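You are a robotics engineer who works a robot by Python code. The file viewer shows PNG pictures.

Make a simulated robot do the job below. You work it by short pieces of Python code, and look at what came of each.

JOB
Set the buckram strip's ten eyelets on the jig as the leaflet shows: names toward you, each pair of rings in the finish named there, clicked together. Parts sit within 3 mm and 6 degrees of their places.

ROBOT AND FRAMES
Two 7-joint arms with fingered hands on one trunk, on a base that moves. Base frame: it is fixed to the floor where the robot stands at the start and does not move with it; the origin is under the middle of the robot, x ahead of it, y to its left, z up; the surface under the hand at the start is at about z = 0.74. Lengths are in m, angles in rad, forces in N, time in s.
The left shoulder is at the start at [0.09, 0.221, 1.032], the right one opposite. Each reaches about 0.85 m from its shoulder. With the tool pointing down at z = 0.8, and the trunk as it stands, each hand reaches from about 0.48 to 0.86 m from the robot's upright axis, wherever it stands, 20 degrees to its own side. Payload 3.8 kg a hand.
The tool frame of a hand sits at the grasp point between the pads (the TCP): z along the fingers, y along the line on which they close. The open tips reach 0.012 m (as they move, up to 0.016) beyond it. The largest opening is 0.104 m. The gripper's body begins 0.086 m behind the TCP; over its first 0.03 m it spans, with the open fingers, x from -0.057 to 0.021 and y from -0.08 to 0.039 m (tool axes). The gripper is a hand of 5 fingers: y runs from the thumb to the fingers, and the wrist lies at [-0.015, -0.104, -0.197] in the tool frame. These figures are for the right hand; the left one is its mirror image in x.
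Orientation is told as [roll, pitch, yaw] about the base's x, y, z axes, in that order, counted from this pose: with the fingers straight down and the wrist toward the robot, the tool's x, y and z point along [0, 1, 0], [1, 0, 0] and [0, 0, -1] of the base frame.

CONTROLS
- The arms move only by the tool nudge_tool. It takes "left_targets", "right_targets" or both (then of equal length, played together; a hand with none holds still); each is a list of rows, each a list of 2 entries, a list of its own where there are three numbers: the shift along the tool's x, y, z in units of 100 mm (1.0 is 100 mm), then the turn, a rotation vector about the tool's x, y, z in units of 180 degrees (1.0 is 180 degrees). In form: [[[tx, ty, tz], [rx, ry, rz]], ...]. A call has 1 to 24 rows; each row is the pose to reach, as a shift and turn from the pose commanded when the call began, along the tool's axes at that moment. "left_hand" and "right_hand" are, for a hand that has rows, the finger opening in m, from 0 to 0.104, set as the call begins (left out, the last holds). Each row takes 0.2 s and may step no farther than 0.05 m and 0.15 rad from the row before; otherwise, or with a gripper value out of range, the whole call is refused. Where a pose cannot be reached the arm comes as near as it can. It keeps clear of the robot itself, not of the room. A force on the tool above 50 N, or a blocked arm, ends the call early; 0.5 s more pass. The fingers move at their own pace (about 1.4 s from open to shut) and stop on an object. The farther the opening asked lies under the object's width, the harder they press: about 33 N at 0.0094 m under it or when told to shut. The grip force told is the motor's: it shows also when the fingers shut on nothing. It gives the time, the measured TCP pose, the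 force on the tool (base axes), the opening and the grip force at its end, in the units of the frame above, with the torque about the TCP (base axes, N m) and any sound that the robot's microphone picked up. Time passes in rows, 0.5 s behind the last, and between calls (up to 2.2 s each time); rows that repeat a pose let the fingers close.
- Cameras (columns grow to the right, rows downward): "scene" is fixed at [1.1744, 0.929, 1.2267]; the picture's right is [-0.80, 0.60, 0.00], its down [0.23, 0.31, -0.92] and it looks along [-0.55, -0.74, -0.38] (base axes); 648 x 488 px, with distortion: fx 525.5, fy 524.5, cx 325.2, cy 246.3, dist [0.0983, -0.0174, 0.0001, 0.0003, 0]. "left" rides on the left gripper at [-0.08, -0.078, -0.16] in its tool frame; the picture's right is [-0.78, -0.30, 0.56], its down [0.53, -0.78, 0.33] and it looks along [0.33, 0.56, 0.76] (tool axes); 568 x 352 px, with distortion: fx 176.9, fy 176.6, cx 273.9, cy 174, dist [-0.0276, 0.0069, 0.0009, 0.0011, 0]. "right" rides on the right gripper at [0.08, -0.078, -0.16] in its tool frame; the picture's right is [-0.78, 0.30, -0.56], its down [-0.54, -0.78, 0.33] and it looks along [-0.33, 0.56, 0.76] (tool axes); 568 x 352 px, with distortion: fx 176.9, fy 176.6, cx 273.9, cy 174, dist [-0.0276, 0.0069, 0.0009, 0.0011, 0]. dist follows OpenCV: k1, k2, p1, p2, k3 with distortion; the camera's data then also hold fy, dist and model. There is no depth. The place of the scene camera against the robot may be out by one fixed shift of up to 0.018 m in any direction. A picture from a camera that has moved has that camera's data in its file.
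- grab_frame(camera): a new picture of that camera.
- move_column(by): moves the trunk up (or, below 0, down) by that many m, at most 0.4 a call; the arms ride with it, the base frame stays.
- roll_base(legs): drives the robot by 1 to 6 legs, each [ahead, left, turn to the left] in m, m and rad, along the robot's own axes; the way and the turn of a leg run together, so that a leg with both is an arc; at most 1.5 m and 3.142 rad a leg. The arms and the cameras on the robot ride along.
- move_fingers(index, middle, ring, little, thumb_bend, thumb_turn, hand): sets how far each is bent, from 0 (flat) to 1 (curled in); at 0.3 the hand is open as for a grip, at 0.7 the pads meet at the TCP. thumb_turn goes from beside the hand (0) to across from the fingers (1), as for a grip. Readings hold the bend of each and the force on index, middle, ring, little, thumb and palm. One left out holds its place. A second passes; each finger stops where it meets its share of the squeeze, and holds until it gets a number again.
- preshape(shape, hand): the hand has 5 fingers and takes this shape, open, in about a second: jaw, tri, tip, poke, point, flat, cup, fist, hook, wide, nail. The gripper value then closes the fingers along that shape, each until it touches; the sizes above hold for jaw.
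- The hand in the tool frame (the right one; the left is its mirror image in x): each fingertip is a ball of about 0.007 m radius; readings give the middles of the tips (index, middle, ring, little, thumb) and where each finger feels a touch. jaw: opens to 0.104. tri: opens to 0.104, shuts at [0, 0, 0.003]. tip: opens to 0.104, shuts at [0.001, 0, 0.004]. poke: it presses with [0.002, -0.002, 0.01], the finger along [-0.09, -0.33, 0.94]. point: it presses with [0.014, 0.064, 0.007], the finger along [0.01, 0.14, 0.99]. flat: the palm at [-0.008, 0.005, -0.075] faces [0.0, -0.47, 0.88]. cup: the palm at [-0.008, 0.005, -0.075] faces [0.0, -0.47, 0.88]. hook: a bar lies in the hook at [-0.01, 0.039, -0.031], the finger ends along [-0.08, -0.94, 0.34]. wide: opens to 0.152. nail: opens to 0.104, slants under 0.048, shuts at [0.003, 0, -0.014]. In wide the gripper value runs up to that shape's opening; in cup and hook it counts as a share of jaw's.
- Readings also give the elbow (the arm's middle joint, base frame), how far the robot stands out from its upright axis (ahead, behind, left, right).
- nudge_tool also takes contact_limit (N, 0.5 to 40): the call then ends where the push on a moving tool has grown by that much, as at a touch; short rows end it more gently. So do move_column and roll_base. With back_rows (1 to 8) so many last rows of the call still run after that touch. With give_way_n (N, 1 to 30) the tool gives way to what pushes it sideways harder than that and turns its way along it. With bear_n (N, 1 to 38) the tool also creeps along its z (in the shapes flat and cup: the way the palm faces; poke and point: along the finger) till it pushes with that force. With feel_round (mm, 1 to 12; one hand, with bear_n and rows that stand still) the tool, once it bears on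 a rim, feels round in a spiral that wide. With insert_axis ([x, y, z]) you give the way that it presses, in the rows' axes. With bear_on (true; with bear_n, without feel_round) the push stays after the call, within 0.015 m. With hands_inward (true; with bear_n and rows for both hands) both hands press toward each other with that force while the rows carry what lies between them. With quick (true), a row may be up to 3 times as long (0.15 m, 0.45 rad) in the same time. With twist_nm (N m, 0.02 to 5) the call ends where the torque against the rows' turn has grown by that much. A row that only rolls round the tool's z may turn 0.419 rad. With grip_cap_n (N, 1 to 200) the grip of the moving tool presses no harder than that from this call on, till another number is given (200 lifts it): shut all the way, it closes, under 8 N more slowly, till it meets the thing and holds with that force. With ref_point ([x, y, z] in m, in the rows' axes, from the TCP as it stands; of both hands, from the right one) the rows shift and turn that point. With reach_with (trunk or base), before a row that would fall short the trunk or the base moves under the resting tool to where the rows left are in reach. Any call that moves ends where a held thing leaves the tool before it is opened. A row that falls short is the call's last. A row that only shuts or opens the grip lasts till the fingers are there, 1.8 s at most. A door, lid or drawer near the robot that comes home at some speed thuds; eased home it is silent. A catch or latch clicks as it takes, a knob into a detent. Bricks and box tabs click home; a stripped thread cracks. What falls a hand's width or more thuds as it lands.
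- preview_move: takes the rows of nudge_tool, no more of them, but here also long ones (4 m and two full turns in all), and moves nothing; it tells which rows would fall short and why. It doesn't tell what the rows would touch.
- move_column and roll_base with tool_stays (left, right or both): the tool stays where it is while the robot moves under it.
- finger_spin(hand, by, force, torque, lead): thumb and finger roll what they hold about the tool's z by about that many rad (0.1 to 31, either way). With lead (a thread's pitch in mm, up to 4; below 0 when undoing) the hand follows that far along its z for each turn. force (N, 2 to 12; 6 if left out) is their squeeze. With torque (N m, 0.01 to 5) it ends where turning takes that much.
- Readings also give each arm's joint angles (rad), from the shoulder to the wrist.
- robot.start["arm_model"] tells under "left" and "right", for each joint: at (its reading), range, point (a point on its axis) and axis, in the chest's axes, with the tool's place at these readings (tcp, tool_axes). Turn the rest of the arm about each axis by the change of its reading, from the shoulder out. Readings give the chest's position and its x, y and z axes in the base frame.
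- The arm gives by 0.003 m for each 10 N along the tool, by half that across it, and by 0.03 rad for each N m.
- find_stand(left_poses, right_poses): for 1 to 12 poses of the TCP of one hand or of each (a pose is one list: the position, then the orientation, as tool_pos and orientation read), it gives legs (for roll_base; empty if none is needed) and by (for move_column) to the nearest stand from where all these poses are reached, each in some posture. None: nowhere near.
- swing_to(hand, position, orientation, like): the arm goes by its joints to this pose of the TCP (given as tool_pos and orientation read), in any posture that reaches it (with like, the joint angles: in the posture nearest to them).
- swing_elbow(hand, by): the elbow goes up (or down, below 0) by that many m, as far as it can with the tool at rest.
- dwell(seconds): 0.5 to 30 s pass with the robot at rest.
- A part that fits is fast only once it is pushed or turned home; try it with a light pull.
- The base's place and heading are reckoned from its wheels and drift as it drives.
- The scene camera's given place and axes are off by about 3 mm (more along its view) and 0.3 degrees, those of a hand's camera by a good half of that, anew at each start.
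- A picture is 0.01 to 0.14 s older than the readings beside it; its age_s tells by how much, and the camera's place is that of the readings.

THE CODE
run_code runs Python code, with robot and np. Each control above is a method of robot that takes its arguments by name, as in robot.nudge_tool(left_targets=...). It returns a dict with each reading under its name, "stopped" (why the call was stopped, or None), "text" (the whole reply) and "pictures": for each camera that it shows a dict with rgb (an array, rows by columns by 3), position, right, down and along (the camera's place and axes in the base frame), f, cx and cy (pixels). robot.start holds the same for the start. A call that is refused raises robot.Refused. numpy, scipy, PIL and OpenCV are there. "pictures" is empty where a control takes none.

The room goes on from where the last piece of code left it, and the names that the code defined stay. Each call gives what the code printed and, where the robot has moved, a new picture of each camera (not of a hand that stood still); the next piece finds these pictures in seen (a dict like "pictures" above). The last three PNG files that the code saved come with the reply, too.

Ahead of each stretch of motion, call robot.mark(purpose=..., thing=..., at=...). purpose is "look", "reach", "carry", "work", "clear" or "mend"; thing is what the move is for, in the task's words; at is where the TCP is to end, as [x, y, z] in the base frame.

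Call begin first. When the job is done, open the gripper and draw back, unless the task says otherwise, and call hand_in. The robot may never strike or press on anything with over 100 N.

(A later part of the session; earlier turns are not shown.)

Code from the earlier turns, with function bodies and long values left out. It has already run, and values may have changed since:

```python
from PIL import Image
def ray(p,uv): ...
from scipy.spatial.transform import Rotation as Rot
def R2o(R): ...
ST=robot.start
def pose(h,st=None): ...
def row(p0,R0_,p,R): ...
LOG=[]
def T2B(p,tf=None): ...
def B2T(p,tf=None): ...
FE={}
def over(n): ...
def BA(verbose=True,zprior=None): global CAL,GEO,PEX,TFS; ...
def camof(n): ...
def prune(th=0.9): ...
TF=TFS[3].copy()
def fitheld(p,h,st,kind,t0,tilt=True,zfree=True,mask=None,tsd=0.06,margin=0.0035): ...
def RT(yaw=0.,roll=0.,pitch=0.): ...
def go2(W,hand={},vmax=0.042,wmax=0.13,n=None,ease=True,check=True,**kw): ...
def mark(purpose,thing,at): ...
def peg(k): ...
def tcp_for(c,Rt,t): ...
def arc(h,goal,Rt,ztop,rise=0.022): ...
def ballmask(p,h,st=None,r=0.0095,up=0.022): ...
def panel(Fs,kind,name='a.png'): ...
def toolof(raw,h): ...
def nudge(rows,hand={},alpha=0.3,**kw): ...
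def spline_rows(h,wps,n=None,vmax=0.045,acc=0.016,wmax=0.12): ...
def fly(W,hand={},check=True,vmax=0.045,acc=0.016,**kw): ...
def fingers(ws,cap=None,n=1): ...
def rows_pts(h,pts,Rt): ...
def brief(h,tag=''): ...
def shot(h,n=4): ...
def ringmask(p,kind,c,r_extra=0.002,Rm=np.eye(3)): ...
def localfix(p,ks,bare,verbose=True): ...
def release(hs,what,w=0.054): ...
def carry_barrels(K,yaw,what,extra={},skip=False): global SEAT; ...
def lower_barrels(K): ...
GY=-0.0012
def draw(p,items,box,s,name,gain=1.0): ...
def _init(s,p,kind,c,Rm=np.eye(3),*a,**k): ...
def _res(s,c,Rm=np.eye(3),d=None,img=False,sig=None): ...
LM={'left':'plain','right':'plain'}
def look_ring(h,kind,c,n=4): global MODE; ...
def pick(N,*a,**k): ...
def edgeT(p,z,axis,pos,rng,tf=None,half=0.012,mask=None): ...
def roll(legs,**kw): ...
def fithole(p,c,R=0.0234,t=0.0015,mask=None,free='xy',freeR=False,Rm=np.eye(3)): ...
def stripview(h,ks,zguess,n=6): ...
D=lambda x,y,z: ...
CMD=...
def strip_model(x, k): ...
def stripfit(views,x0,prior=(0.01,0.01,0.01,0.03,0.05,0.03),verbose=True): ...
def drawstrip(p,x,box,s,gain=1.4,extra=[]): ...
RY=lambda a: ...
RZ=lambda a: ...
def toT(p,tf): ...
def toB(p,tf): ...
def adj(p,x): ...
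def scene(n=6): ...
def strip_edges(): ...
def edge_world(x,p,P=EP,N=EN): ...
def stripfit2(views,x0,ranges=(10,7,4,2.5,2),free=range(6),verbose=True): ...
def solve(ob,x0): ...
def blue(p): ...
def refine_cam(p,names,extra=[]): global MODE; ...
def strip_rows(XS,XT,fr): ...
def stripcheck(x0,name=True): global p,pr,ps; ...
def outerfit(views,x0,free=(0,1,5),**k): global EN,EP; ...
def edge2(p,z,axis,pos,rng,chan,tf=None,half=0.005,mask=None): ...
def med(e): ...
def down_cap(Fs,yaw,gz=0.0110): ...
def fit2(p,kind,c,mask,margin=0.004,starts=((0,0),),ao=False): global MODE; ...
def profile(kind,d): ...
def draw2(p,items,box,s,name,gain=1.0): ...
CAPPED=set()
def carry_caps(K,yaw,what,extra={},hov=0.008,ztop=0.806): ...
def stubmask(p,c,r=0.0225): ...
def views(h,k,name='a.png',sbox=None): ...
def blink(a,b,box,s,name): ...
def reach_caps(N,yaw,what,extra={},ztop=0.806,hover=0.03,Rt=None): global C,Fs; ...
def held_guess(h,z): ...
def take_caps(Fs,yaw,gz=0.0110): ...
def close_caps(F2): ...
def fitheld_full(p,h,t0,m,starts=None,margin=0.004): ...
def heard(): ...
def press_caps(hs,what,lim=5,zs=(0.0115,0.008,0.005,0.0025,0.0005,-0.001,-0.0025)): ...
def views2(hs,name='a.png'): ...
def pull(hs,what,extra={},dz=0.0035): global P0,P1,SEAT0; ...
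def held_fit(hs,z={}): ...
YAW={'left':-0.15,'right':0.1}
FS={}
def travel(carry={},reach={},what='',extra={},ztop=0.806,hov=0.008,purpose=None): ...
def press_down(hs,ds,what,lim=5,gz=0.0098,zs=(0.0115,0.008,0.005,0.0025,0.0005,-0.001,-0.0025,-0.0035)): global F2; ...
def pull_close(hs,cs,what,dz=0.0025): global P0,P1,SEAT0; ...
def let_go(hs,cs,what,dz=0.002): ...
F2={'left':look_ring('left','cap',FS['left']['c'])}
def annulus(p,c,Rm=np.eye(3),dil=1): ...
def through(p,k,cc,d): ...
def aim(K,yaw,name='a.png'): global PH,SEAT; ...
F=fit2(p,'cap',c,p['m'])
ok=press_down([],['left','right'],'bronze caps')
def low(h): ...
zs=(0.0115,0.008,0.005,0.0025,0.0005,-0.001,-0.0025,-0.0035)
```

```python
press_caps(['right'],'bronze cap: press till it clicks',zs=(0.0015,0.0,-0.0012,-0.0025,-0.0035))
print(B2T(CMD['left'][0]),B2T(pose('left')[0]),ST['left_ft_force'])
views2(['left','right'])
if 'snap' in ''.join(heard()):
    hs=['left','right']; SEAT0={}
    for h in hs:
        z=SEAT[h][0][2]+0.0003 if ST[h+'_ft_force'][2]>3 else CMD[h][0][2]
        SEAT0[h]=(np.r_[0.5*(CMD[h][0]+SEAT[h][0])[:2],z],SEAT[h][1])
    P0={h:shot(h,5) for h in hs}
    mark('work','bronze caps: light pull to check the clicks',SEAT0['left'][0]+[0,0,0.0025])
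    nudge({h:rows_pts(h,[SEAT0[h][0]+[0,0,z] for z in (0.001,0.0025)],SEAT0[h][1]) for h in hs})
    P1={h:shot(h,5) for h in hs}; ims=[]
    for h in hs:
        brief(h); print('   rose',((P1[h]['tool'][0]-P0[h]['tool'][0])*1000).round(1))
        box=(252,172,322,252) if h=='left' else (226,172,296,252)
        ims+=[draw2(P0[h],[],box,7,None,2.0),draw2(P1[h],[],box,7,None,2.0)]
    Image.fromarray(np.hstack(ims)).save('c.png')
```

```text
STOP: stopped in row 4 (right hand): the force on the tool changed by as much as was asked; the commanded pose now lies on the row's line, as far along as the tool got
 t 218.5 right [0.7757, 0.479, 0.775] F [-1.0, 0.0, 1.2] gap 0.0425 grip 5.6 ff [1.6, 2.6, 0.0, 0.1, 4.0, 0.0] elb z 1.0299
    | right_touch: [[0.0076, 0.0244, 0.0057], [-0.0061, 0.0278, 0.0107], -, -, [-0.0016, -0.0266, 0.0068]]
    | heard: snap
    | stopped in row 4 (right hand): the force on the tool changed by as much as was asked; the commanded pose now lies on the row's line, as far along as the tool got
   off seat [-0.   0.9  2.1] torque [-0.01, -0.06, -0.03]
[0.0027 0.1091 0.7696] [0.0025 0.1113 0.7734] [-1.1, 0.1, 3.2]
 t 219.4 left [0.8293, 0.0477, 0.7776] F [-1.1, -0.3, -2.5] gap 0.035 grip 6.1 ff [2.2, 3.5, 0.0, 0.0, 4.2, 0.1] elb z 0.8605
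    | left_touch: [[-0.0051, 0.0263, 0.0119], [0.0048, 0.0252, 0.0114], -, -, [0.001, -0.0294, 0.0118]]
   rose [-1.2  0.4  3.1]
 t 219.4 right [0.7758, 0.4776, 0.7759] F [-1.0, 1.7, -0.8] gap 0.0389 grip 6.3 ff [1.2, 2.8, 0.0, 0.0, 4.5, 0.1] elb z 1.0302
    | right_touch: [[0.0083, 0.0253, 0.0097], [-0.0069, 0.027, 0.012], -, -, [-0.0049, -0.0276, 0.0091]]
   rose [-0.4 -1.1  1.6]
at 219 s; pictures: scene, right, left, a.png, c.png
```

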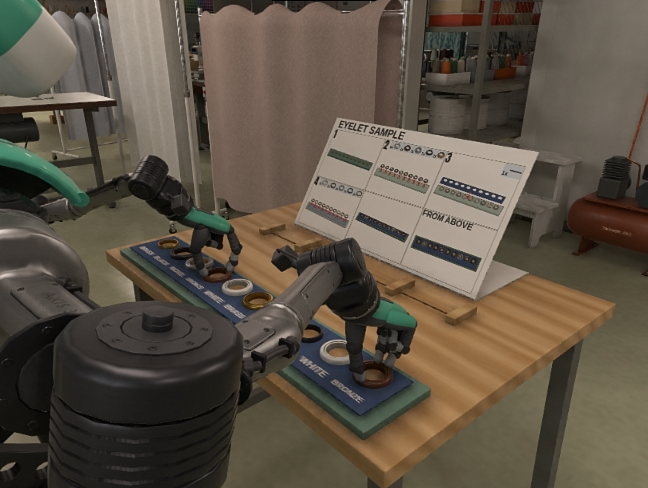

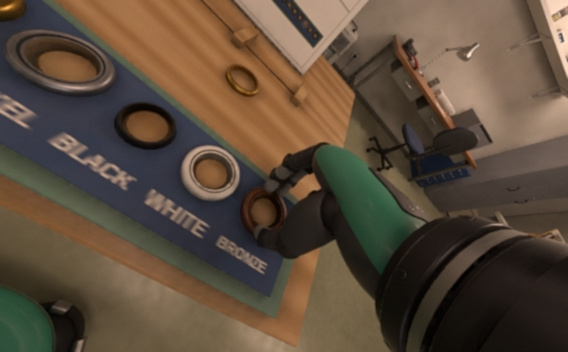

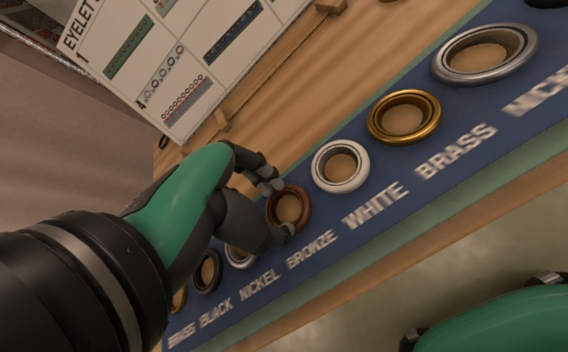

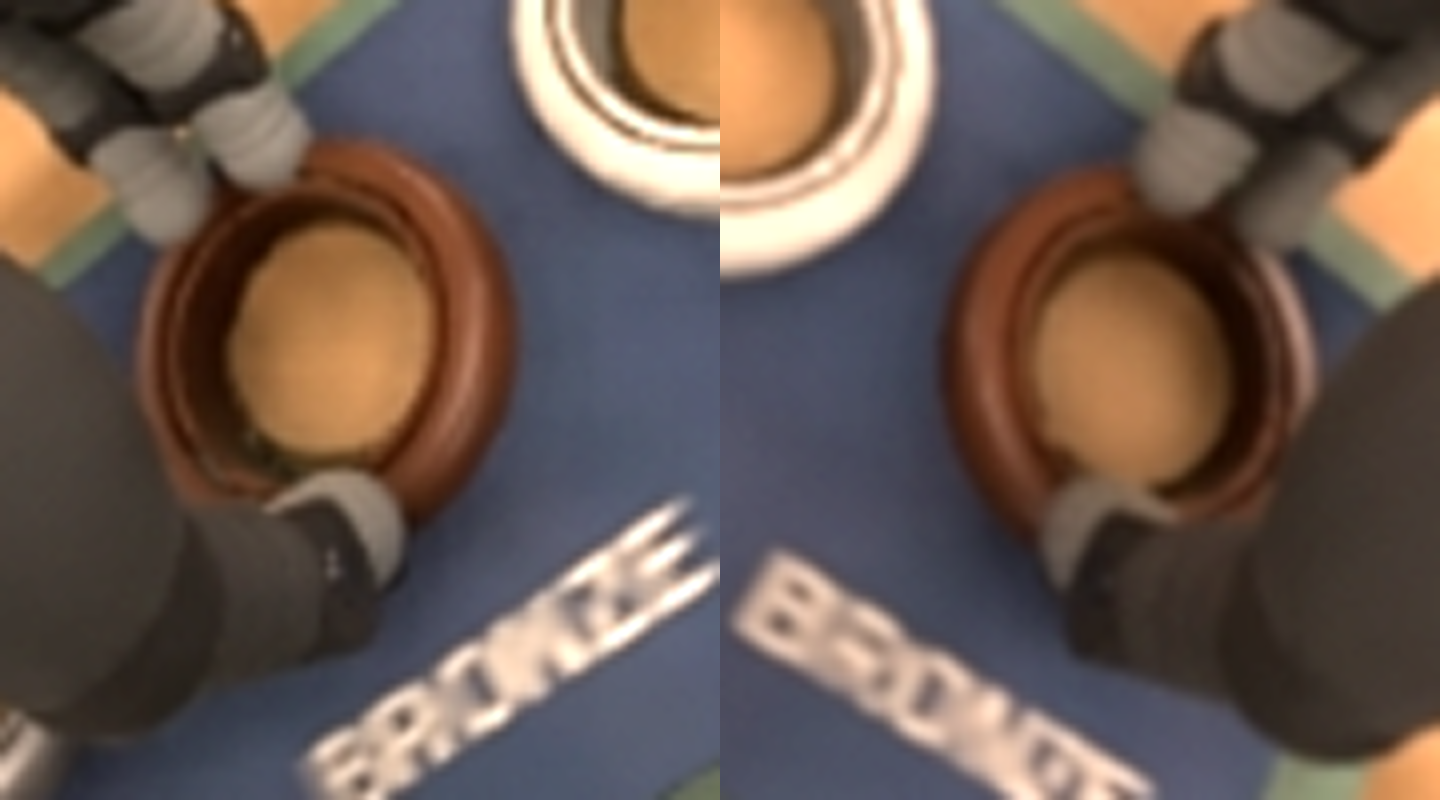

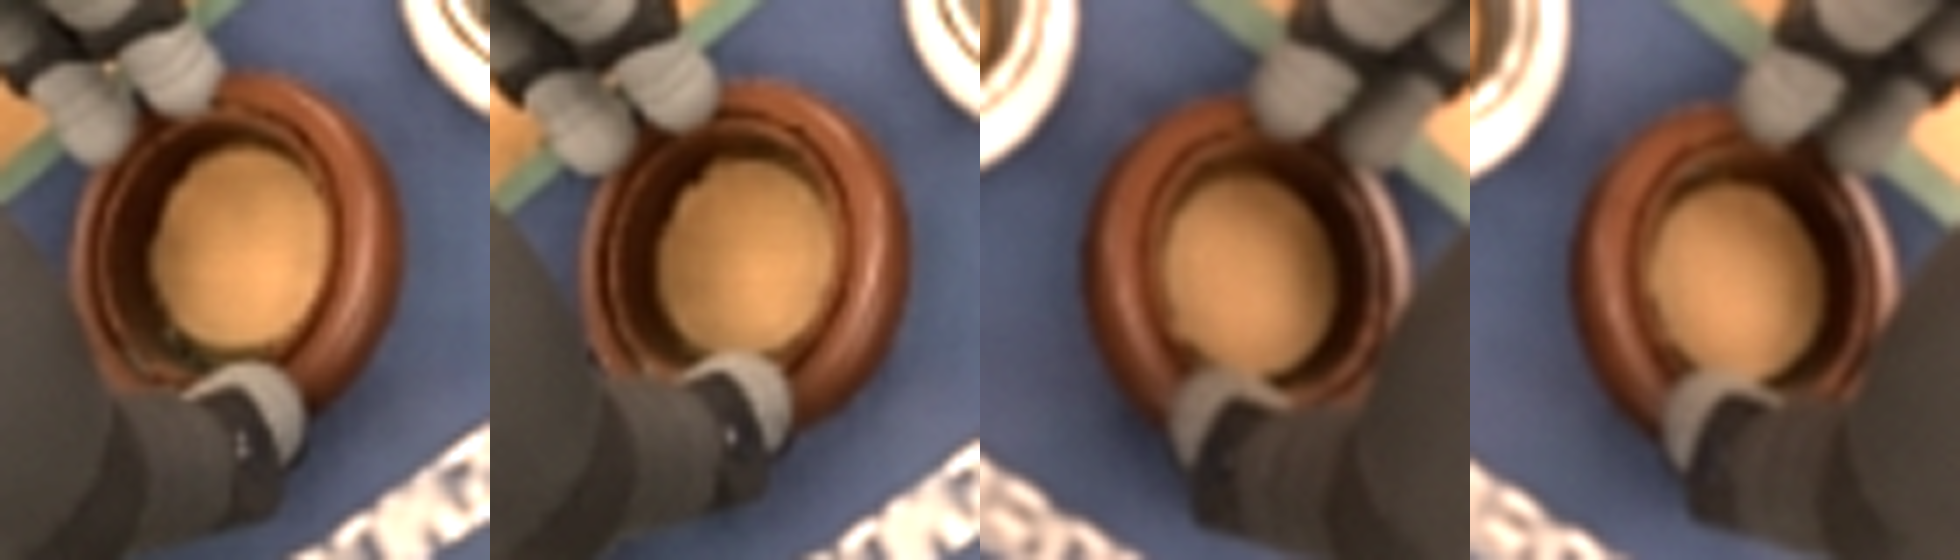

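```python
mark('clear','bronze eyelets',CMD['left'][0])
fingers({'left':0.068,'right':0.068}); CAPPED|={4,10}
brief('left'); brief('right'); views2(['left','right'],'b.png')
rb_=ST['robot x, y, heading']; RB=B2T(np.r_[rb_[:2],0]); TH=rb_[2]-TF[2]; print('robot',RB,TH,ST['stands out'],ST['trunk travel left (down, up)'])
def test(h,cT,yaw,z,X,Y,th):
    rel=Rot.from_euler('z',-th).apply(np.r_[cT[:2],0]-[X,Y,0]); q=Rot.from_euler('z',TH).apply(rel)+[RB[0],RB[1],0]; q[2]=z
    t=robot.preview_move(**{h+'_targets':[row(*CMD[h],T2B(q)+[0,0,0.05],RT(yaw-th+TH)),row(*CMD[h],T2B(q),RT(yaw-th+TH))]})['text']
    return rel[:2].round(3),t.split('\n')[0][:230]
cF=FE['c_blackF'][1]
for X,Y,th,yw in [(-0.35,0.008,0,0.2),(-0.35,0.1,0,0.0),(-0.35,0.1,0,0.3),(-0.37,0.1,-0.3,0.0),(-0.37,0.15,-0.3,0.0),(-0.39,0.15,-0.5,0.0),(-0.37,0.008,-0.3,0.2)]:
    print(X,Y,th,yw,*test('left',cF,yw,0.751,X,Y,th))
print(robot.find_stand(left_poses=[list(map(float,np.r_[T2B(cF)+[0,0,0.01],R2o(RT(0.2))]))])['text'])
```

```text
t 220.5 left [0.8305, 0.048, 0.7794] F [0.1, -0.1, 0.0] gap 0.0686 grip 0.0 ff [0.1, 0.0, 0.0, 0.1, 0.1, 0.1] elb z 0.8603
    | left_mean force: [-0.62, -0.23, -0.58]
 t 220.5 right [0.7757, 0.4762, 0.7758] F [-0.8, 0.3, 0.0] gap 0.0658 grip 0.1 ff [0.1, 0.0, 0.1, 0.0, 0.0, 0.0] elb z 1.0298
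    | right_mean force: [-0.35, 0.33, 0.01]
robot [-0.4911  0.01    0.    ] -0.009968461392333872 [0.566, 0.383, 0.476, 0.58] [-0.127, 0.329]
-0.35 0.008 0 0.2 [0.808 0.359] left hand would fall short: row 1, 2 (row 1: the arm is stretched; short by 0.01 m and 0.0 rad; the last pose is in reach with the trunk moved by -0.05 m; with reach_with the robot looks for a place from which the rows are in reac
-0.35 0.1 0 0.0 [0.808 0.267] left hand would fall short: row 2 (row 2: the arm is stretched; short by 0.011 m and 0.0 rad; the last pose is in reach with the trunk moved by -0.1 m; with reach_with the robot looks for a place from which the rows are in reach)
-0.35 0.1 0 0.3 [0.808 0.267] every row is in reach
-0.37 0.1 -0.3 0.0 [0.712 0.5  ] every row is in reach
-0.37 0.15 -0.3 0.0 [0.727 0.452] every row is in reach
-0.39 0.15 -0.5 0.0 [0.64  0.597] every row is in reach
-0.37 0.008 -0.3 0.2 [0.685 0.588] every row is in reach
legs: [[0.225, 0.075, 0.0]]
by: -0.1
at 221 s; pictures: scene, right, left, b.png
```

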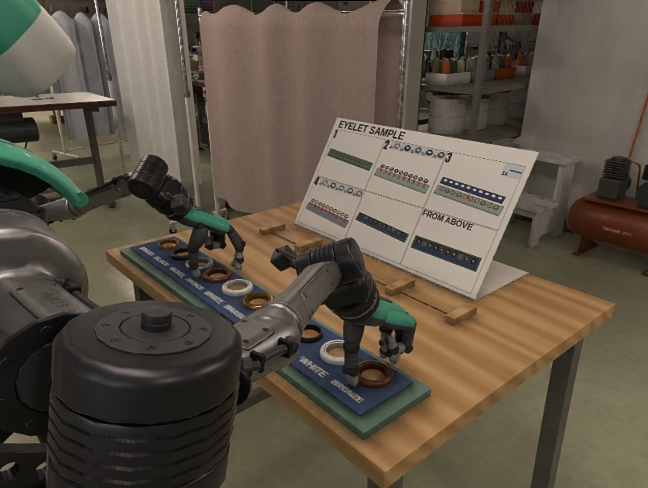

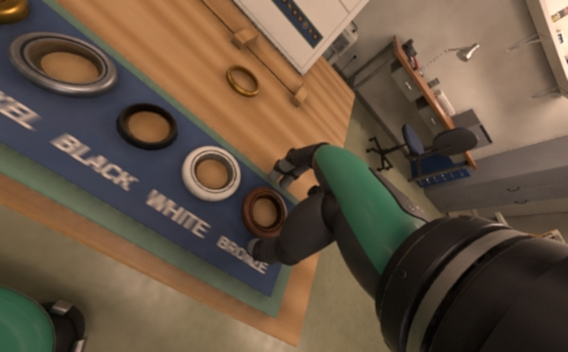

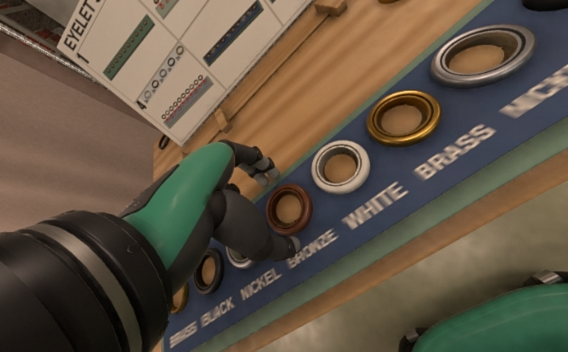

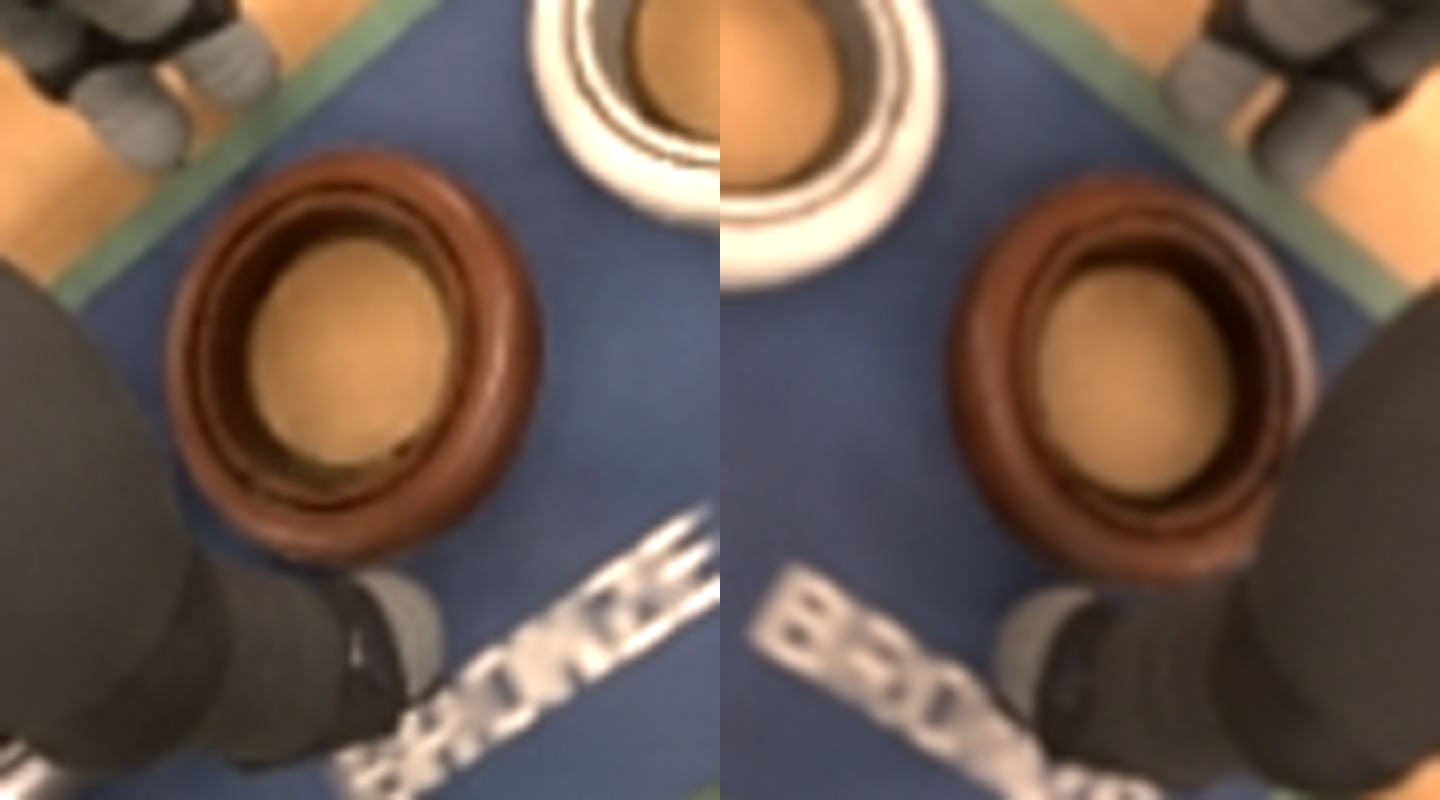

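```python
pl2=shot('left',6); pr2=shot('right',6); sc=scene(6)
def up(p,box,s,g=1.8): return draw2(p,[],box,s,None,g)
Image.fromarray(np.hstack([up(pl2,(300,150,568,352),3),up(pr2,(0,150,268,352),3)])).save('a.png')
Image.fromarray(up(sc,(0,200,648,488),2.5,1.6)).save('b.png')
print(robot.start['text'][:1500])
for r in LOG[::12]: print(r['time'],r['stands out'],r['robot x, y, heading'])
```

```text
time: 0.0
left_tool_pos: [0.4694, 0.3844, 1.0133]
left_orientation: [0.001, -0.001, -0.001]
left_ft_force: [-0.2, -0.1, 0.9]
left_torque: [-0.01, -0.01, -0.01]
left_finger_gap: 0.1036
left_finger_force: 0.0
left_shape: jaw
left_bend: [0.3, 0.3, 0.3, 0.3, 0.3, 0.97]
left_finger forces: [0.0, 0.1, 0.0, 0.0, 0.1, 0.0]
left_fingertips: [[-0.0059, 0.0583, 0.0028], [0.0107, 0.0599, 0.0033], [0.028, 0.0601, 0.0006], [0.043, 0.057, -0.019], [0.0003, -0.0587, 0.0022]]
left_joint angles: [0.864, 1.208, 0.192, 2.053, 1.295, -1.838, 0.396]
left_elbow: [0.1678, 0.4947, 0.964]
right_tool_pos: [0.5216, -0.0006, 1.0595]
right_orientation: [0.001, -0.001, 0.0]
right_ft_force: [0.2, 0.1, -0.1]
right_torque: [0.01, -0.01, -0.02]
right_finger_gap: 0.1035
right_finger_force: 0.0
right_shape: jaw
right_bend: [0.3, 0.3, 0.3, 0.3, 0.3, 0.97]
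right_finger forces: [0.0, 0.0, 0.0, 0.1, 0.1, 0.0]
right_fingertips: [[0.0057, 0.0583, 0.0037], [-0.0108, 0.0592, 0.0041], [-0.0282, 0.0583, -0.0005], [-0.043, 0.0576, -0.0189], [0.0001, -0.0591, 0.0018]]
right_joint angles: [1.998, 0.333, -1.052, 1.733, -2.018, 1.946, -1.953]
right_elbow: [0.3698, -0.294, 1.0869]
trunk travel left (down, up): [-0.125, 0.331]
robot x, y, heading: [-0.0018, 0.0015, 0.001]
stands out: [0.598, 0.316, 0.57, 0.363]
chest position: [0.0512, 0.0006, 1.0429]
chest axes: [[0.9593, 0.0, -0.2825], [0.0, 1.0, -0.0001], [0.2825, 0.0001, 0.9593]]
1.1 [0.597, 0.316, 0.573, 0.362] [-0.0018, 0.0015, 0.001]
37.7 [0.542, 0.365, 0.573, 0.502] [0.4692, 0.9722, -1.417]
66.0 [0.566, 0.385, 0.58, 0.547] [1.308, 0.2174, -3.015]
86.4 [0.56, 0.385, 0.408, 0.58] [1.308, 0.2174, -3.015]
106.2 [0.819, 0.356, 0.431, 0.574] [1.2083, 0.2019, -3.018]
126.2 [0.664, 0.383, 0.554, 0.561] [1.3058, 0.2134, -3.019]
145.5 [0.625, 0.383, 0.394, 0.574] [1.3062, 0.2135, -3.019]
166.2 [0.74, 0.383, 0.469, 0.53] [1.3062, 0.2135, -3.019]
187.6 [0.736, 0.383, 0.424, 0.573] [1.3062, 0.2135, -3.019]
208.5 [0.739, 0.383, 0.511, 0.347] [1.3062, 0.2135, -3.019]
at 221 s; pictures: a.png, b.png
```

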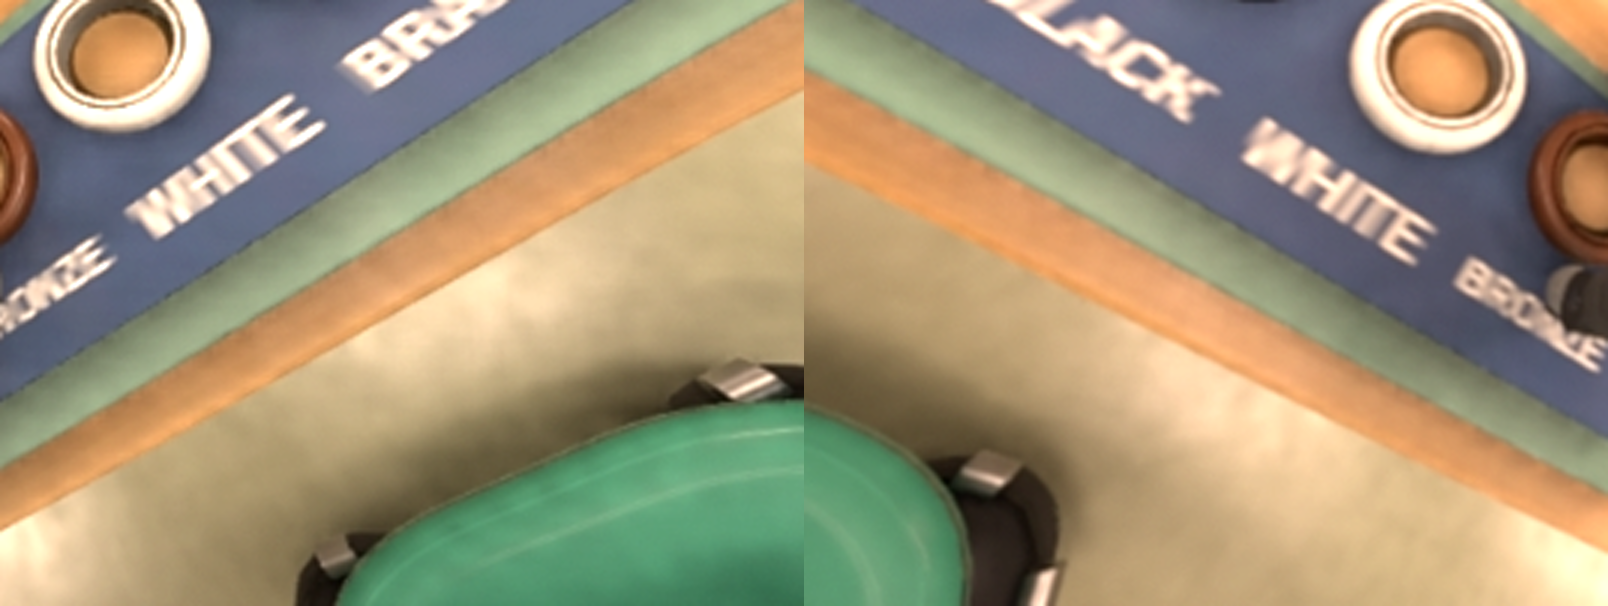

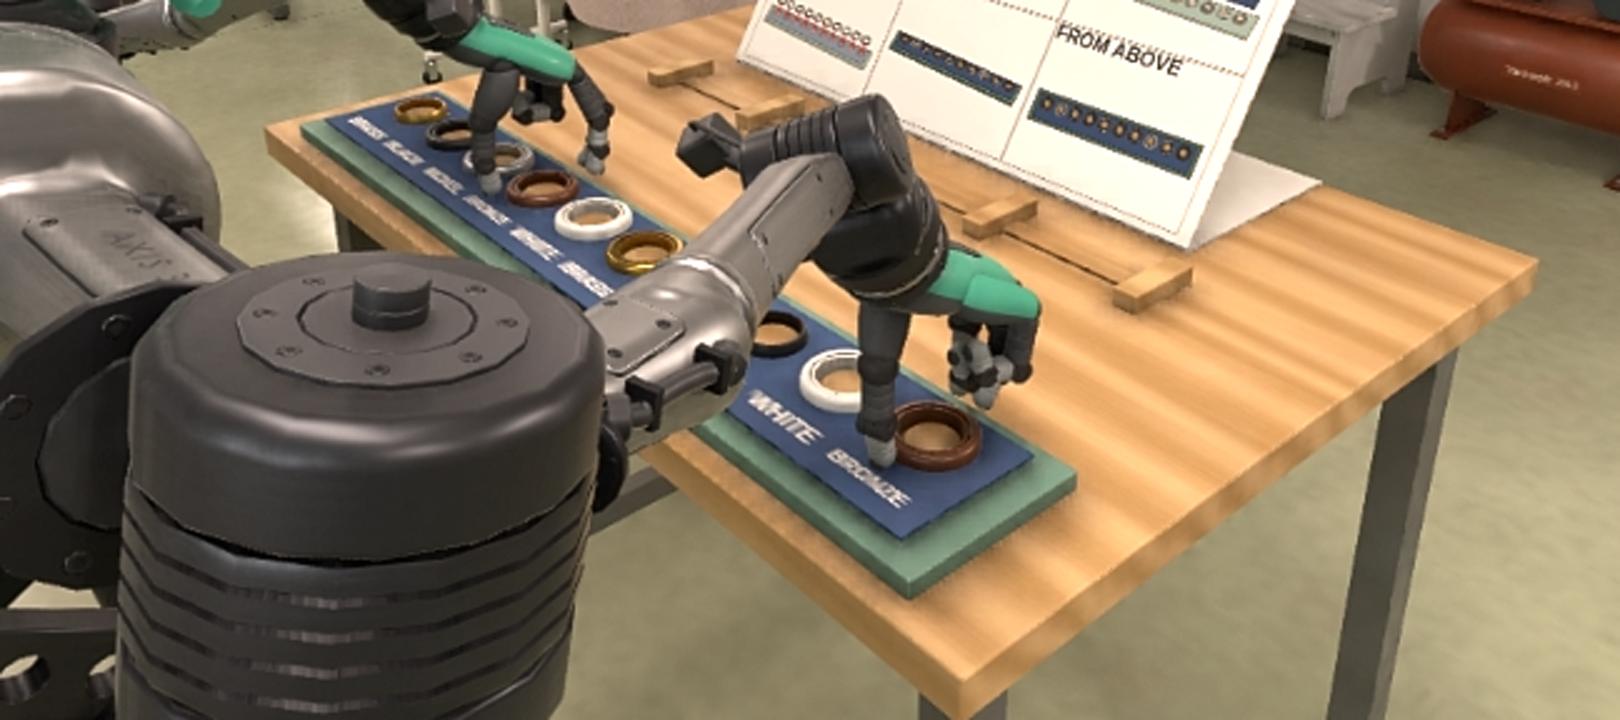

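```python
def at(p,uv,z):
    v=ray(p,np.array([uv],float))[0]; o=np.array(p['position']); return B2T(o+v*(z-o[2])/v[2])
for z in (0.08,0.15,0.25):
    print(z,[ (at(p,uv,z)-RB)[:2].round(3) for p,uv in ((pl2,(410,328)),(pl2,(548,270)),(pr2,(62,300)),(pr2,(85,325)),(pl2,(475,306)))])
print('bench corners',[at(sc,uv,0.741).round(3) for uv in ((106,251),(385,472),(615,304))])
# legs: vertical edges, in the scene picture
for uv in ((368,480),(402,480)):
    print([at(sc,uv,z).round(3) for z in (0.70,0.68,0.66,0.64,0.62)])
for uv in ((134,285),(152,298)):
    print([at(sc,uv,z).round(3) for z in (0.70,0.68,0.66,0.64,0.62)])
cM=FE['c_brassM'][1]
for X,Y,th in [(-0.39,0.01,-0.3),(-0.40,0.01,-0.4),(-0.39,0.01,-0.4),(-0.38,0.01,-0.25),(-0.40,0.05,-0.4)]:
    print('stand',X,Y,th)
    for nm,c,z,yws in (('far',cF,0.751,(0.1,0.3,0.5)),('p8',np.array([0,-0.18,0]),0.772,(-0.4,-0.8,-1.1)),('brass',cM,0.751,(-0.4,-0.7)),('p1',np.array([0,0.324,0]),0.772,(0,0.3,-0.4))):
        print('  ',nm,[(yw,test('left',c,yw,z,X,Y,th)[1][:12]=='every row is') for yw in yws])
```

```text
0.08 [array([0.211, 0.181]), array([ 0.202, -0.217]), array([ 0.205, -0.162]), array([ 0.173, -0.257]), array([ 0.195, -0.016])]
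0.15 [array([0.226, 0.169]), array([ 0.219, -0.196]), array([ 0.221, -0.17 ]), array([ 0.192, -0.258]), array([ 0.212, -0.012])]
0.25 [array([0.249, 0.152]), array([ 0.242, -0.166]), array([ 0.244, -0.181]), array([ 0.219, -0.258]), array([ 0.236, -0.006])]
bench corners [array([-0.099,  0.43 ,  0.741]), array([-0.1  , -0.442,  0.741]), array([ 0.524, -0.442,  0.741])]
[array([-0.094, -0.41 ,  0.7  ]), array([-0.08 , -0.397,  0.68 ]), array([-0.066, -0.384,  0.66 ]), array([-0.052, -0.371,  0.64 ]), array([-0.037, -0.358,  0.62 ])]
[array([-0.062, -0.437,  0.7  ]), array([-0.047, -0.425,  0.68 ]), array([-0.031, -0.413,  0.66 ]), array([-0.016, -0.401,  0.64 ]), array([-0.   , -0.389,  0.62 ])]
[array([-0.094,  0.302,  0.7  ]), array([-0.08 ,  0.343,  0.68 ]), array([-0.066,  0.383,  0.66 ]), array([-0.051,  0.423,  0.64 ]), array([-0.037,  0.463,  0.62 ])]
[array([-0.091,  0.22 ,  0.7  ]), array([-0.077,  0.257,  0.68 ]), array([-0.062,  0.294,  0.66 ]), array([-0.048,  0.331,  0.64 ]), array([-0.034,  0.368,  0.62 ])]
stand -0.39 0.01 -0.3
   far [(0.1, False), (0.3, True), (0.5, True)]
   p8 [(-0.4, True), (-0.8, True), (-1.1, True)]
   brass [(-0.4, True), (-0.7, True)]
   p1 [(0, False), (0.3, False), (-0.4, False)]
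stand -0.4 0.01 -0.4
   far [(0.1, True), (0.3, True), (0.5, True)]
   p8 [(-0.4, True), (-0.8, True), (-1.1, True)]
   brass [(-0.4, True), (-0.7, True)]
   p1 [(0, False), (0.3, False), (-0.4, False)]
stand -0.39 0.01 -0.4
   far [(0.1, True), (0.3, True), (0.5, True)]
   p8 [(-0.4, True), (-0.8, True), (-1.1, True)]
   brass [(-0.4, True), (-0.7, True)]
   p1 [(0, False), (0.3, False), (-0.4, False)]
stand -0.38 0.01 -0.25
   far [(0.1, True), (0.3, True), (0.5, True)]
   p8 [(-0.4, True), (-0.8, True), (-1.1, True)]
   brass [(-0.4, True), (-0.7, True)]
   p1 [(0, False), (0.3, False), (-0.4, False)]
stand -0.4 0.05 -0.4
   far [(0.1, True), (0.3, True), (0.5, True)]
   p8 [(-0.4, True), (-0.8, True), (-1.1, True)]
   brass [(-0.4, True), (-0.7, True)]
   p1 [(0, False), (0.3, False), (-0.4, False)]
at 221 s; pictures: scene
```

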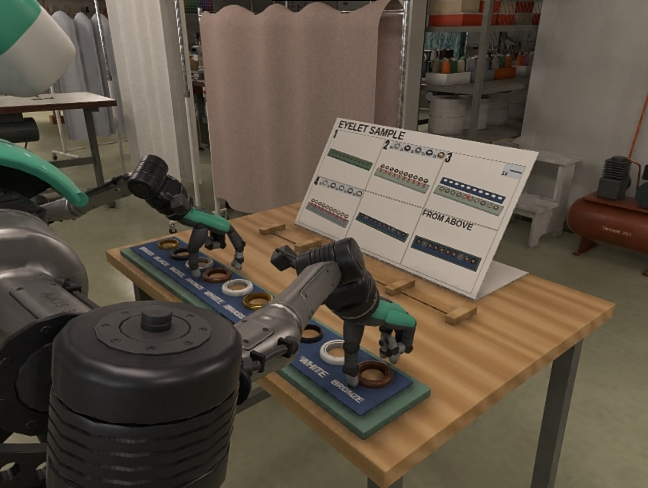

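```python
park=(T2B([-0.03,-0.44,0.90]),RT(0.0))
for yw in (-0.4,-0.55,-0.7,-0.85):
    for dx in (0,0.004,0.01):
        g=tcp_for(T2B(cM)+D(dx,-dx*0.7,0),RT(yw),[0,GY,0.009])
        t=robot.preview_move(left_targets=[row(*CMD['left'],g+[0,0,0.055],RT(yw)),row(*CMD['left'],g,RT(yw))],right_targets=[row(*CMD['right'],*park)]*2)['text']
        print(yw,dx,t.split('\n')[0][:160])
```

```text
-0.4 0 every row is in reach
-0.4 0.004 every row is in reach
-0.4 0.01 left hand would fall short: row 1, 2 (row 1: joint 2 at its end (1 is at the shoulder); short by 0.006 m and 0.0 rad; the last pose is in reach with the trunk m
-0.55 0 every row is in reach
-0.55 0.004 every row is in reach
-0.55 0.01 left hand would fall short: row 2 (row 2: joint 2 at its end (1 is at the shoulder); short by 0.037 m and 0.0 rad; the last pose is in reach with the trunk move
-0.7 0 every row is in reach
-0.7 0.004 every row is in reach
-0.7 0.01 left hand would fall short: row 2 (row 2: joint 2 at its end (1 is at the shoulder); short by 0.056 m and 0.0 rad; the last pose is in reach with the trunk move
-0.85 0 every row is in reach
-0.85 0.004 left hand would fall short: row 2 (row 2: joint 2 at its end (1 is at the shoulder); short by 0.018 m and 0.0 rad; the last pose is in reach with the trunk move
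-0.85 0.01 left hand would fall short: row 1, 2 (row 1: joint 2 at its end (1 is at the shoulder); short by 0.008 m and 0.017 rad; the last pose is in reach with the trunk
at 221 s; pictures: scene
```

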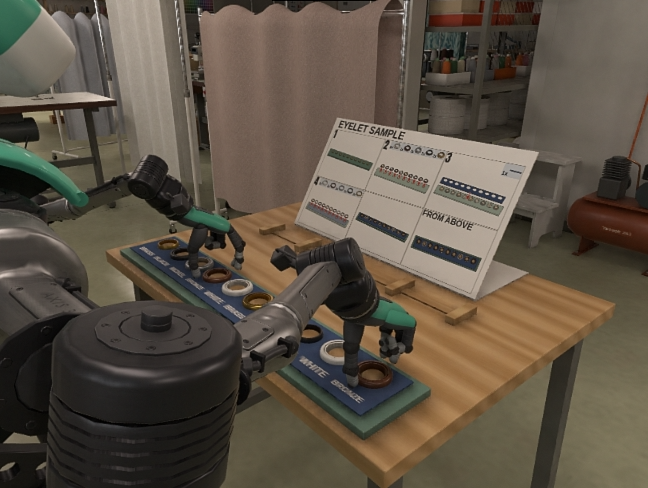

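```python
ok_=lambda *a: int(test(*a)[1][:12]=='every row is')
for X,Y,th in [(-0.49,0.01,-0.15),(-0.48,0.0,-0.15),(-0.47,-0.02,-0.1),(-0.49,0.0,-0.25),(-0.46,0.01,0.0),(-0.47,-0.04,0.0)]:
    print('stand',X,Y,th,'brass',[[ok_('left',cM+[d,-0.7*d,0],yw,0.751,X,Y,th) for d in (0,0.02,0.035)] for yw in (-0.4,-0.6)],
      'p1',[[ok_('left',np.array([-d,0.324,0]),yw,0.772,X,Y,th) for d in (0,0.02,0.04)] for yw in (-0.4,-0.15,0.1)])
for X,Y,th in [(-0.39,0.01,-0.35),(-0.39,0.01,-0.45),(-0.38,0.03,-0.4)]:
    print('stand',X,Y,th,'far',[[ok_('left',cF+[d,0.4*d,0],yw,0.751,X,Y,th) for d in (0,0.012,0.025)] for yw in (0.2,0.35,0.5)],
      'p8',[[ok_('left',np.array([-d,-0.18,0]),yw,0.772,X,Y,th) for d in (0,0.02,0.04)] for yw in (-0.2,-0.4,-0.7)])
```

```text
stand -0.49 0.01 -0.15 brass [[1, 1, 1], [1, 1, 1]] p1 [[1, 1, 1], [1, 1, 1], [1, 1, 0]]
stand -0.48 0.0 -0.15 brass [[1, 1, 1], [1, 1, 1]] p1 [[1, 1, 1], [1, 1, 1], [1, 1, 0]]
stand -0.47 -0.02 -0.1 brass [[1, 1, 1], [1, 1, 1]] p1 [[1, 1, 1], [1, 1, 1], [1, 1, 0]]
stand -0.49 0.0 -0.25 brass [[1, 1, 1], [1, 1, 1]] p1 [[1, 1, 1], [1, 1, 0], [1, 0, 0]]
stand -0.46 0.01 0.0 brass [[1, 1, 0], [1, 1, 0]] p1 [[1, 1, 1], [1, 1, 1], [1, 1, 0]]
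stand -0.47 -0.04 0.0 brass [[1, 1, 1], [1, 1, 1]] p1 [[1, 1, 1], [1, 1, 1], [1, 1, 1]]
stand -0.39 0.01 -0.35 far [[1, 0, 0], [1, 0, 0], [1, 0, 0]] p8 [[1, 1, 1], [1, 1, 1], [1, 1, 1]]
stand -0.39 0.01 -0.45 far [[1, 1, 0], [1, 1, 0], [1, 1, 0]] p8 [[1, 1, 1], [1, 1, 1], [1, 1, 1]]
stand -0.38 0.03 -0.4 far [[1, 1, 1], [1, 1, 1], [1, 1, 1]] p8 [[1, 1, 1], [1, 1, 1], [1, 1, 1]]
at 221 s; pictures: scene
```

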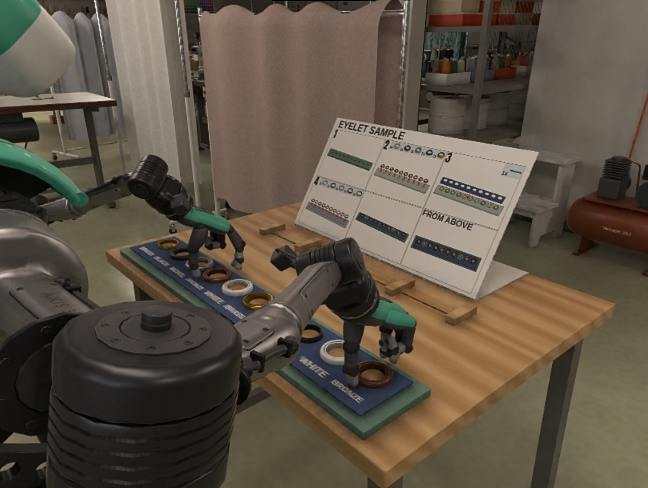

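```python
dth=-0.14; yw=-0.5
gT=B2T(tcp_for(T2B(cM),RT(yw),[0,GY,0.045])); q=Rot.from_euler('z',-dth).apply(gT-RB)+RB
travel({}, {}, 'last brass cap; right hand clear', extra={'left':(T2B(q),RT(yw-dth)),'right':(T2B([-0.03,-0.42,0.90]),RT(0.0))}, purpose='reach')
mark('reach','last brass cap',T2B(cM)+[0,0,0.011])
roll([[0,0,dth]]); YAW['left']=yw; LM['left']='plain'
print(B2T(pose('left')[0]),B2T(pose('right')[0]))
FS['left']=look_ring('left','cap',T2B(cM)); print(((B2T(FS['left']['c'])-cM)*1000).round(1),FS['left']['e'])
panel({'left':FS['left']},'cap','b.png')
```

```text
t 223.7 left [0.6108, 0.2353, 0.7896] F [-0.6, -1.0, -0.6] gap 0.0689 grip 0.0 ff [0.0, 0.0, 0.1, 0.0, 0.0, 0.1] elb z 0.9463
 t 223.7 right [0.7923, 0.5781, 0.9009] F [0.1, 0.4, -0.5] gap 0.0658 grip 0.2 ff [0.0, 0.1, 0.0, 0.1, 0.0, 0.1] elb z 1.0444
robot in T [-0.4956  0.0116  0.    ] 6.137031538607666
[ 0.1753 -0.1954  0.7891] [-0.0916 -0.4775  0.901 ]
[-1.   1.7  0. ] 6.519780376068225
at 225 s; pictures: scene, right, left, b.png
```

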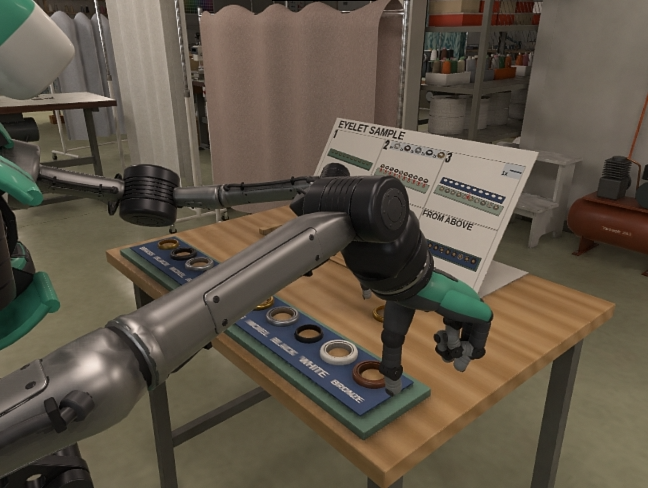

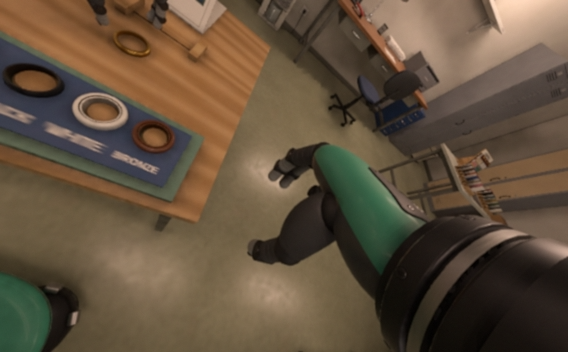

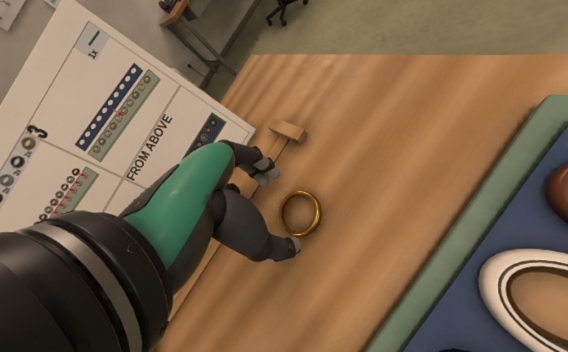

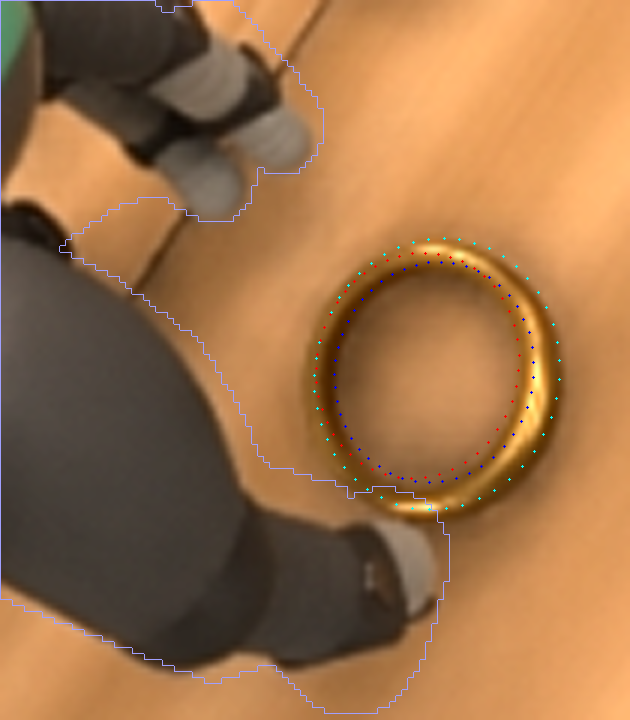

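```python
F=fit2(FS['left']['p'],'cap',FS['left']['c'],FS['left']['p']['m']); print(((B2T(F['c'])-cM)*1000).round(1))
FS['left']['c']=0.5*(F['c']+FS['left']['c'])+D(-0.0003,0.0002,0)
def go_down(h,what,zs,gz=0.0098):
    global F2
    F=FS[h]; TG=tcp_for(F['c'],RT(YAW[h]),[0,GY,0])+(CMD[h][0]-F['p']['tool'][0])*[1,1,0]+[0,0,gz]
    rows={h:rows_pts(h,[TG+[0,0,z] for z in zs],RT(YAW[h]))}
    pv=robot.preview_move(**{h+'_targets':rows[h]})['text']; assert pv.startswith('every row'),pv
    mark('reach',what,TG); nudge(rows,contact_limit=4)
    F2={h:look_ring(h,'cap',F['c'])}; panel(F2,'cap','b.png')
    print(h,'at grip height',(F2[h]['t']*1000).round(1),'e',round(F2[h]['e'],1),'F',ST[h+'_ft_force'],ST[h+'_finger forces'],ST[h+'_tool_pos'][2],ST.get(h+'_touch'))
    return np.linalg.norm(F2[h]['t'][:2]-[0,GY])<0.004 and (F2[h]['t'][2]<0.0116 or (F2[h]['t'][2]<0.0125 and ST.get(h+'_touch') is not None))
if go_down('left','last brass cap',(0.028,0.018,0.0102,0.0055,0.002,0.0)):
    fingers({'left':0.0},cap=6,n=2); brief('left'); held_fit(['left'])
```

```text
[-2.1  3.3  0. ]
left at grip height [-1.2 -1.4 10.9] e 8.1 F [0.5, 0.0, 0.3] [0.0, 0.0, 0.0, 0.0, 0.0, 0.1] 0.7521 None
 t 228.3 left [0.6223, 0.3301, 0.7516] F [-0.4, -0.7, 0.7] gap 0.0496 grip 4.6 ff [1.5, 2.6, 0.1, 0.0, 4.0, 0.1] elb z 0.9516
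    | left_mean force: [-0.05, 0.28, 0.9]
    | left_touch: [[-0.0082, 0.0264, 0.0059], [0.0078, 0.0257, 0.0064], -, -, [-0.0011, -0.0282, 0.0047]]
left guess [-0.  -1.9 11. ] held [-0.7 -2.6 10.7] e 7.1 tips [[-0.0085, 0.0319, 0.0033], [0.0087, 0.0312, 0.0036]] [-0.0002, -0.0333, 0.0032]
at 228 s; pictures: scene, left, b.png, a.png
```

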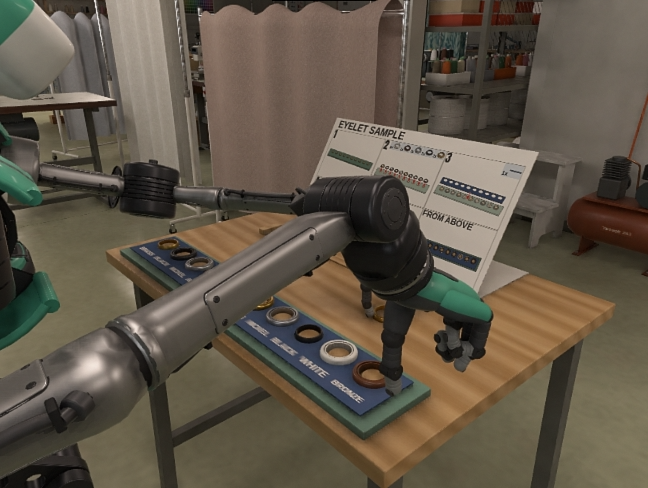

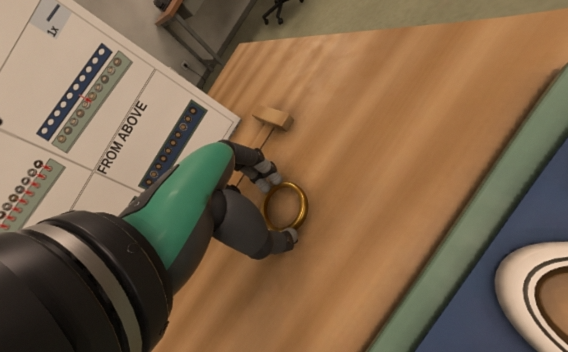

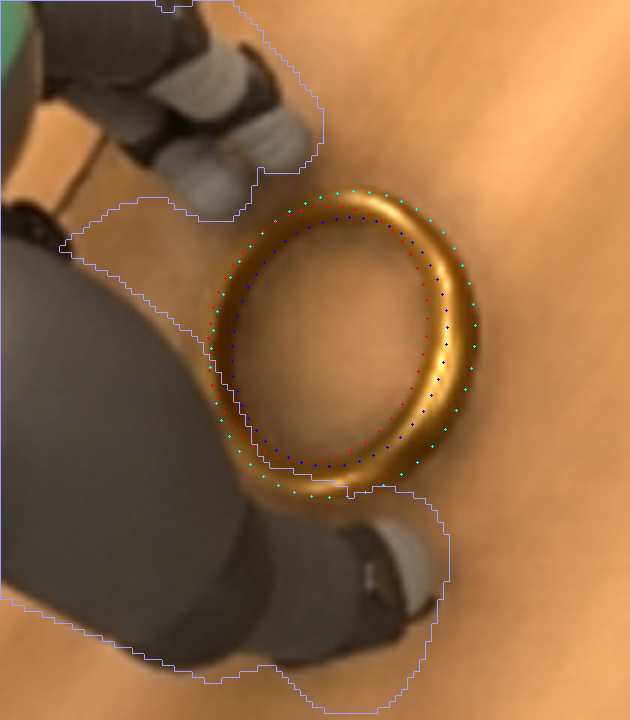

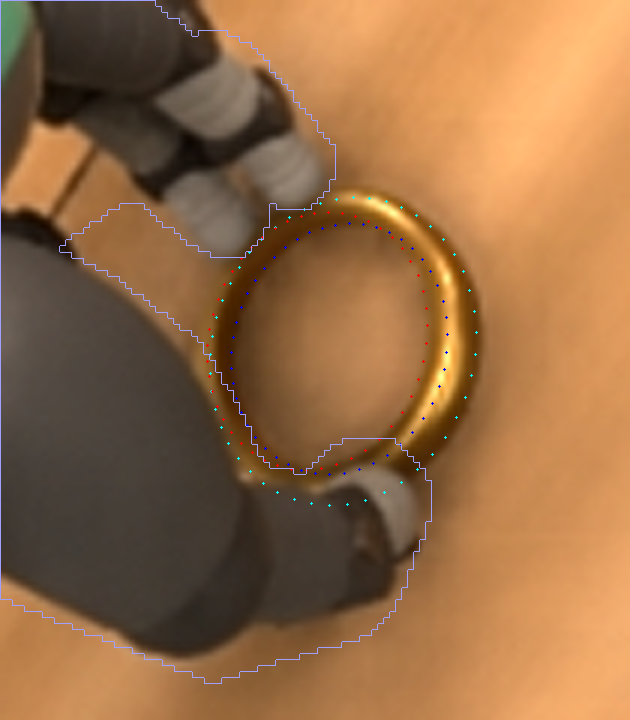

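```python
print(travel({'left':(1,-0.2)},{},'brass cap to BRASS at the left end'))
```

```text
t 233.0 left [0.8577, -0.1641, 0.7867] F [-0.6, -0.2, -0.5] gap 0.0484 grip 4.7 ff [2.0, 2.0, 0.0, 0.0, 3.9, 0.1] elb z 1.0794
    | left_touch: [[-0.0083, 0.0262, 0.0062], [0.0079, 0.0261, 0.0055], -, -, [0.0004, -0.0278, 0.0052]]
    left 2 cap [-0.8  1.7] 2.0
    left 3 cap [-0.2  1.4] 10.2
   through the cap: [-0.8  1.8] [(3245, -1, 2), (3250, -1, 1), (3250, 0, 2), (3256, 0, 1)]
left place 1 neighbours T [-0.6  1.6  0. ] held was [-0.7 -2.6 10.7] now [-1.1 -3.1 10.7] e 5.0 gap 0.0484 grip 4.7
   move T [ -0.9   1.3 -15.1]
True
at 233 s; pictures: scene, left, a.png
```

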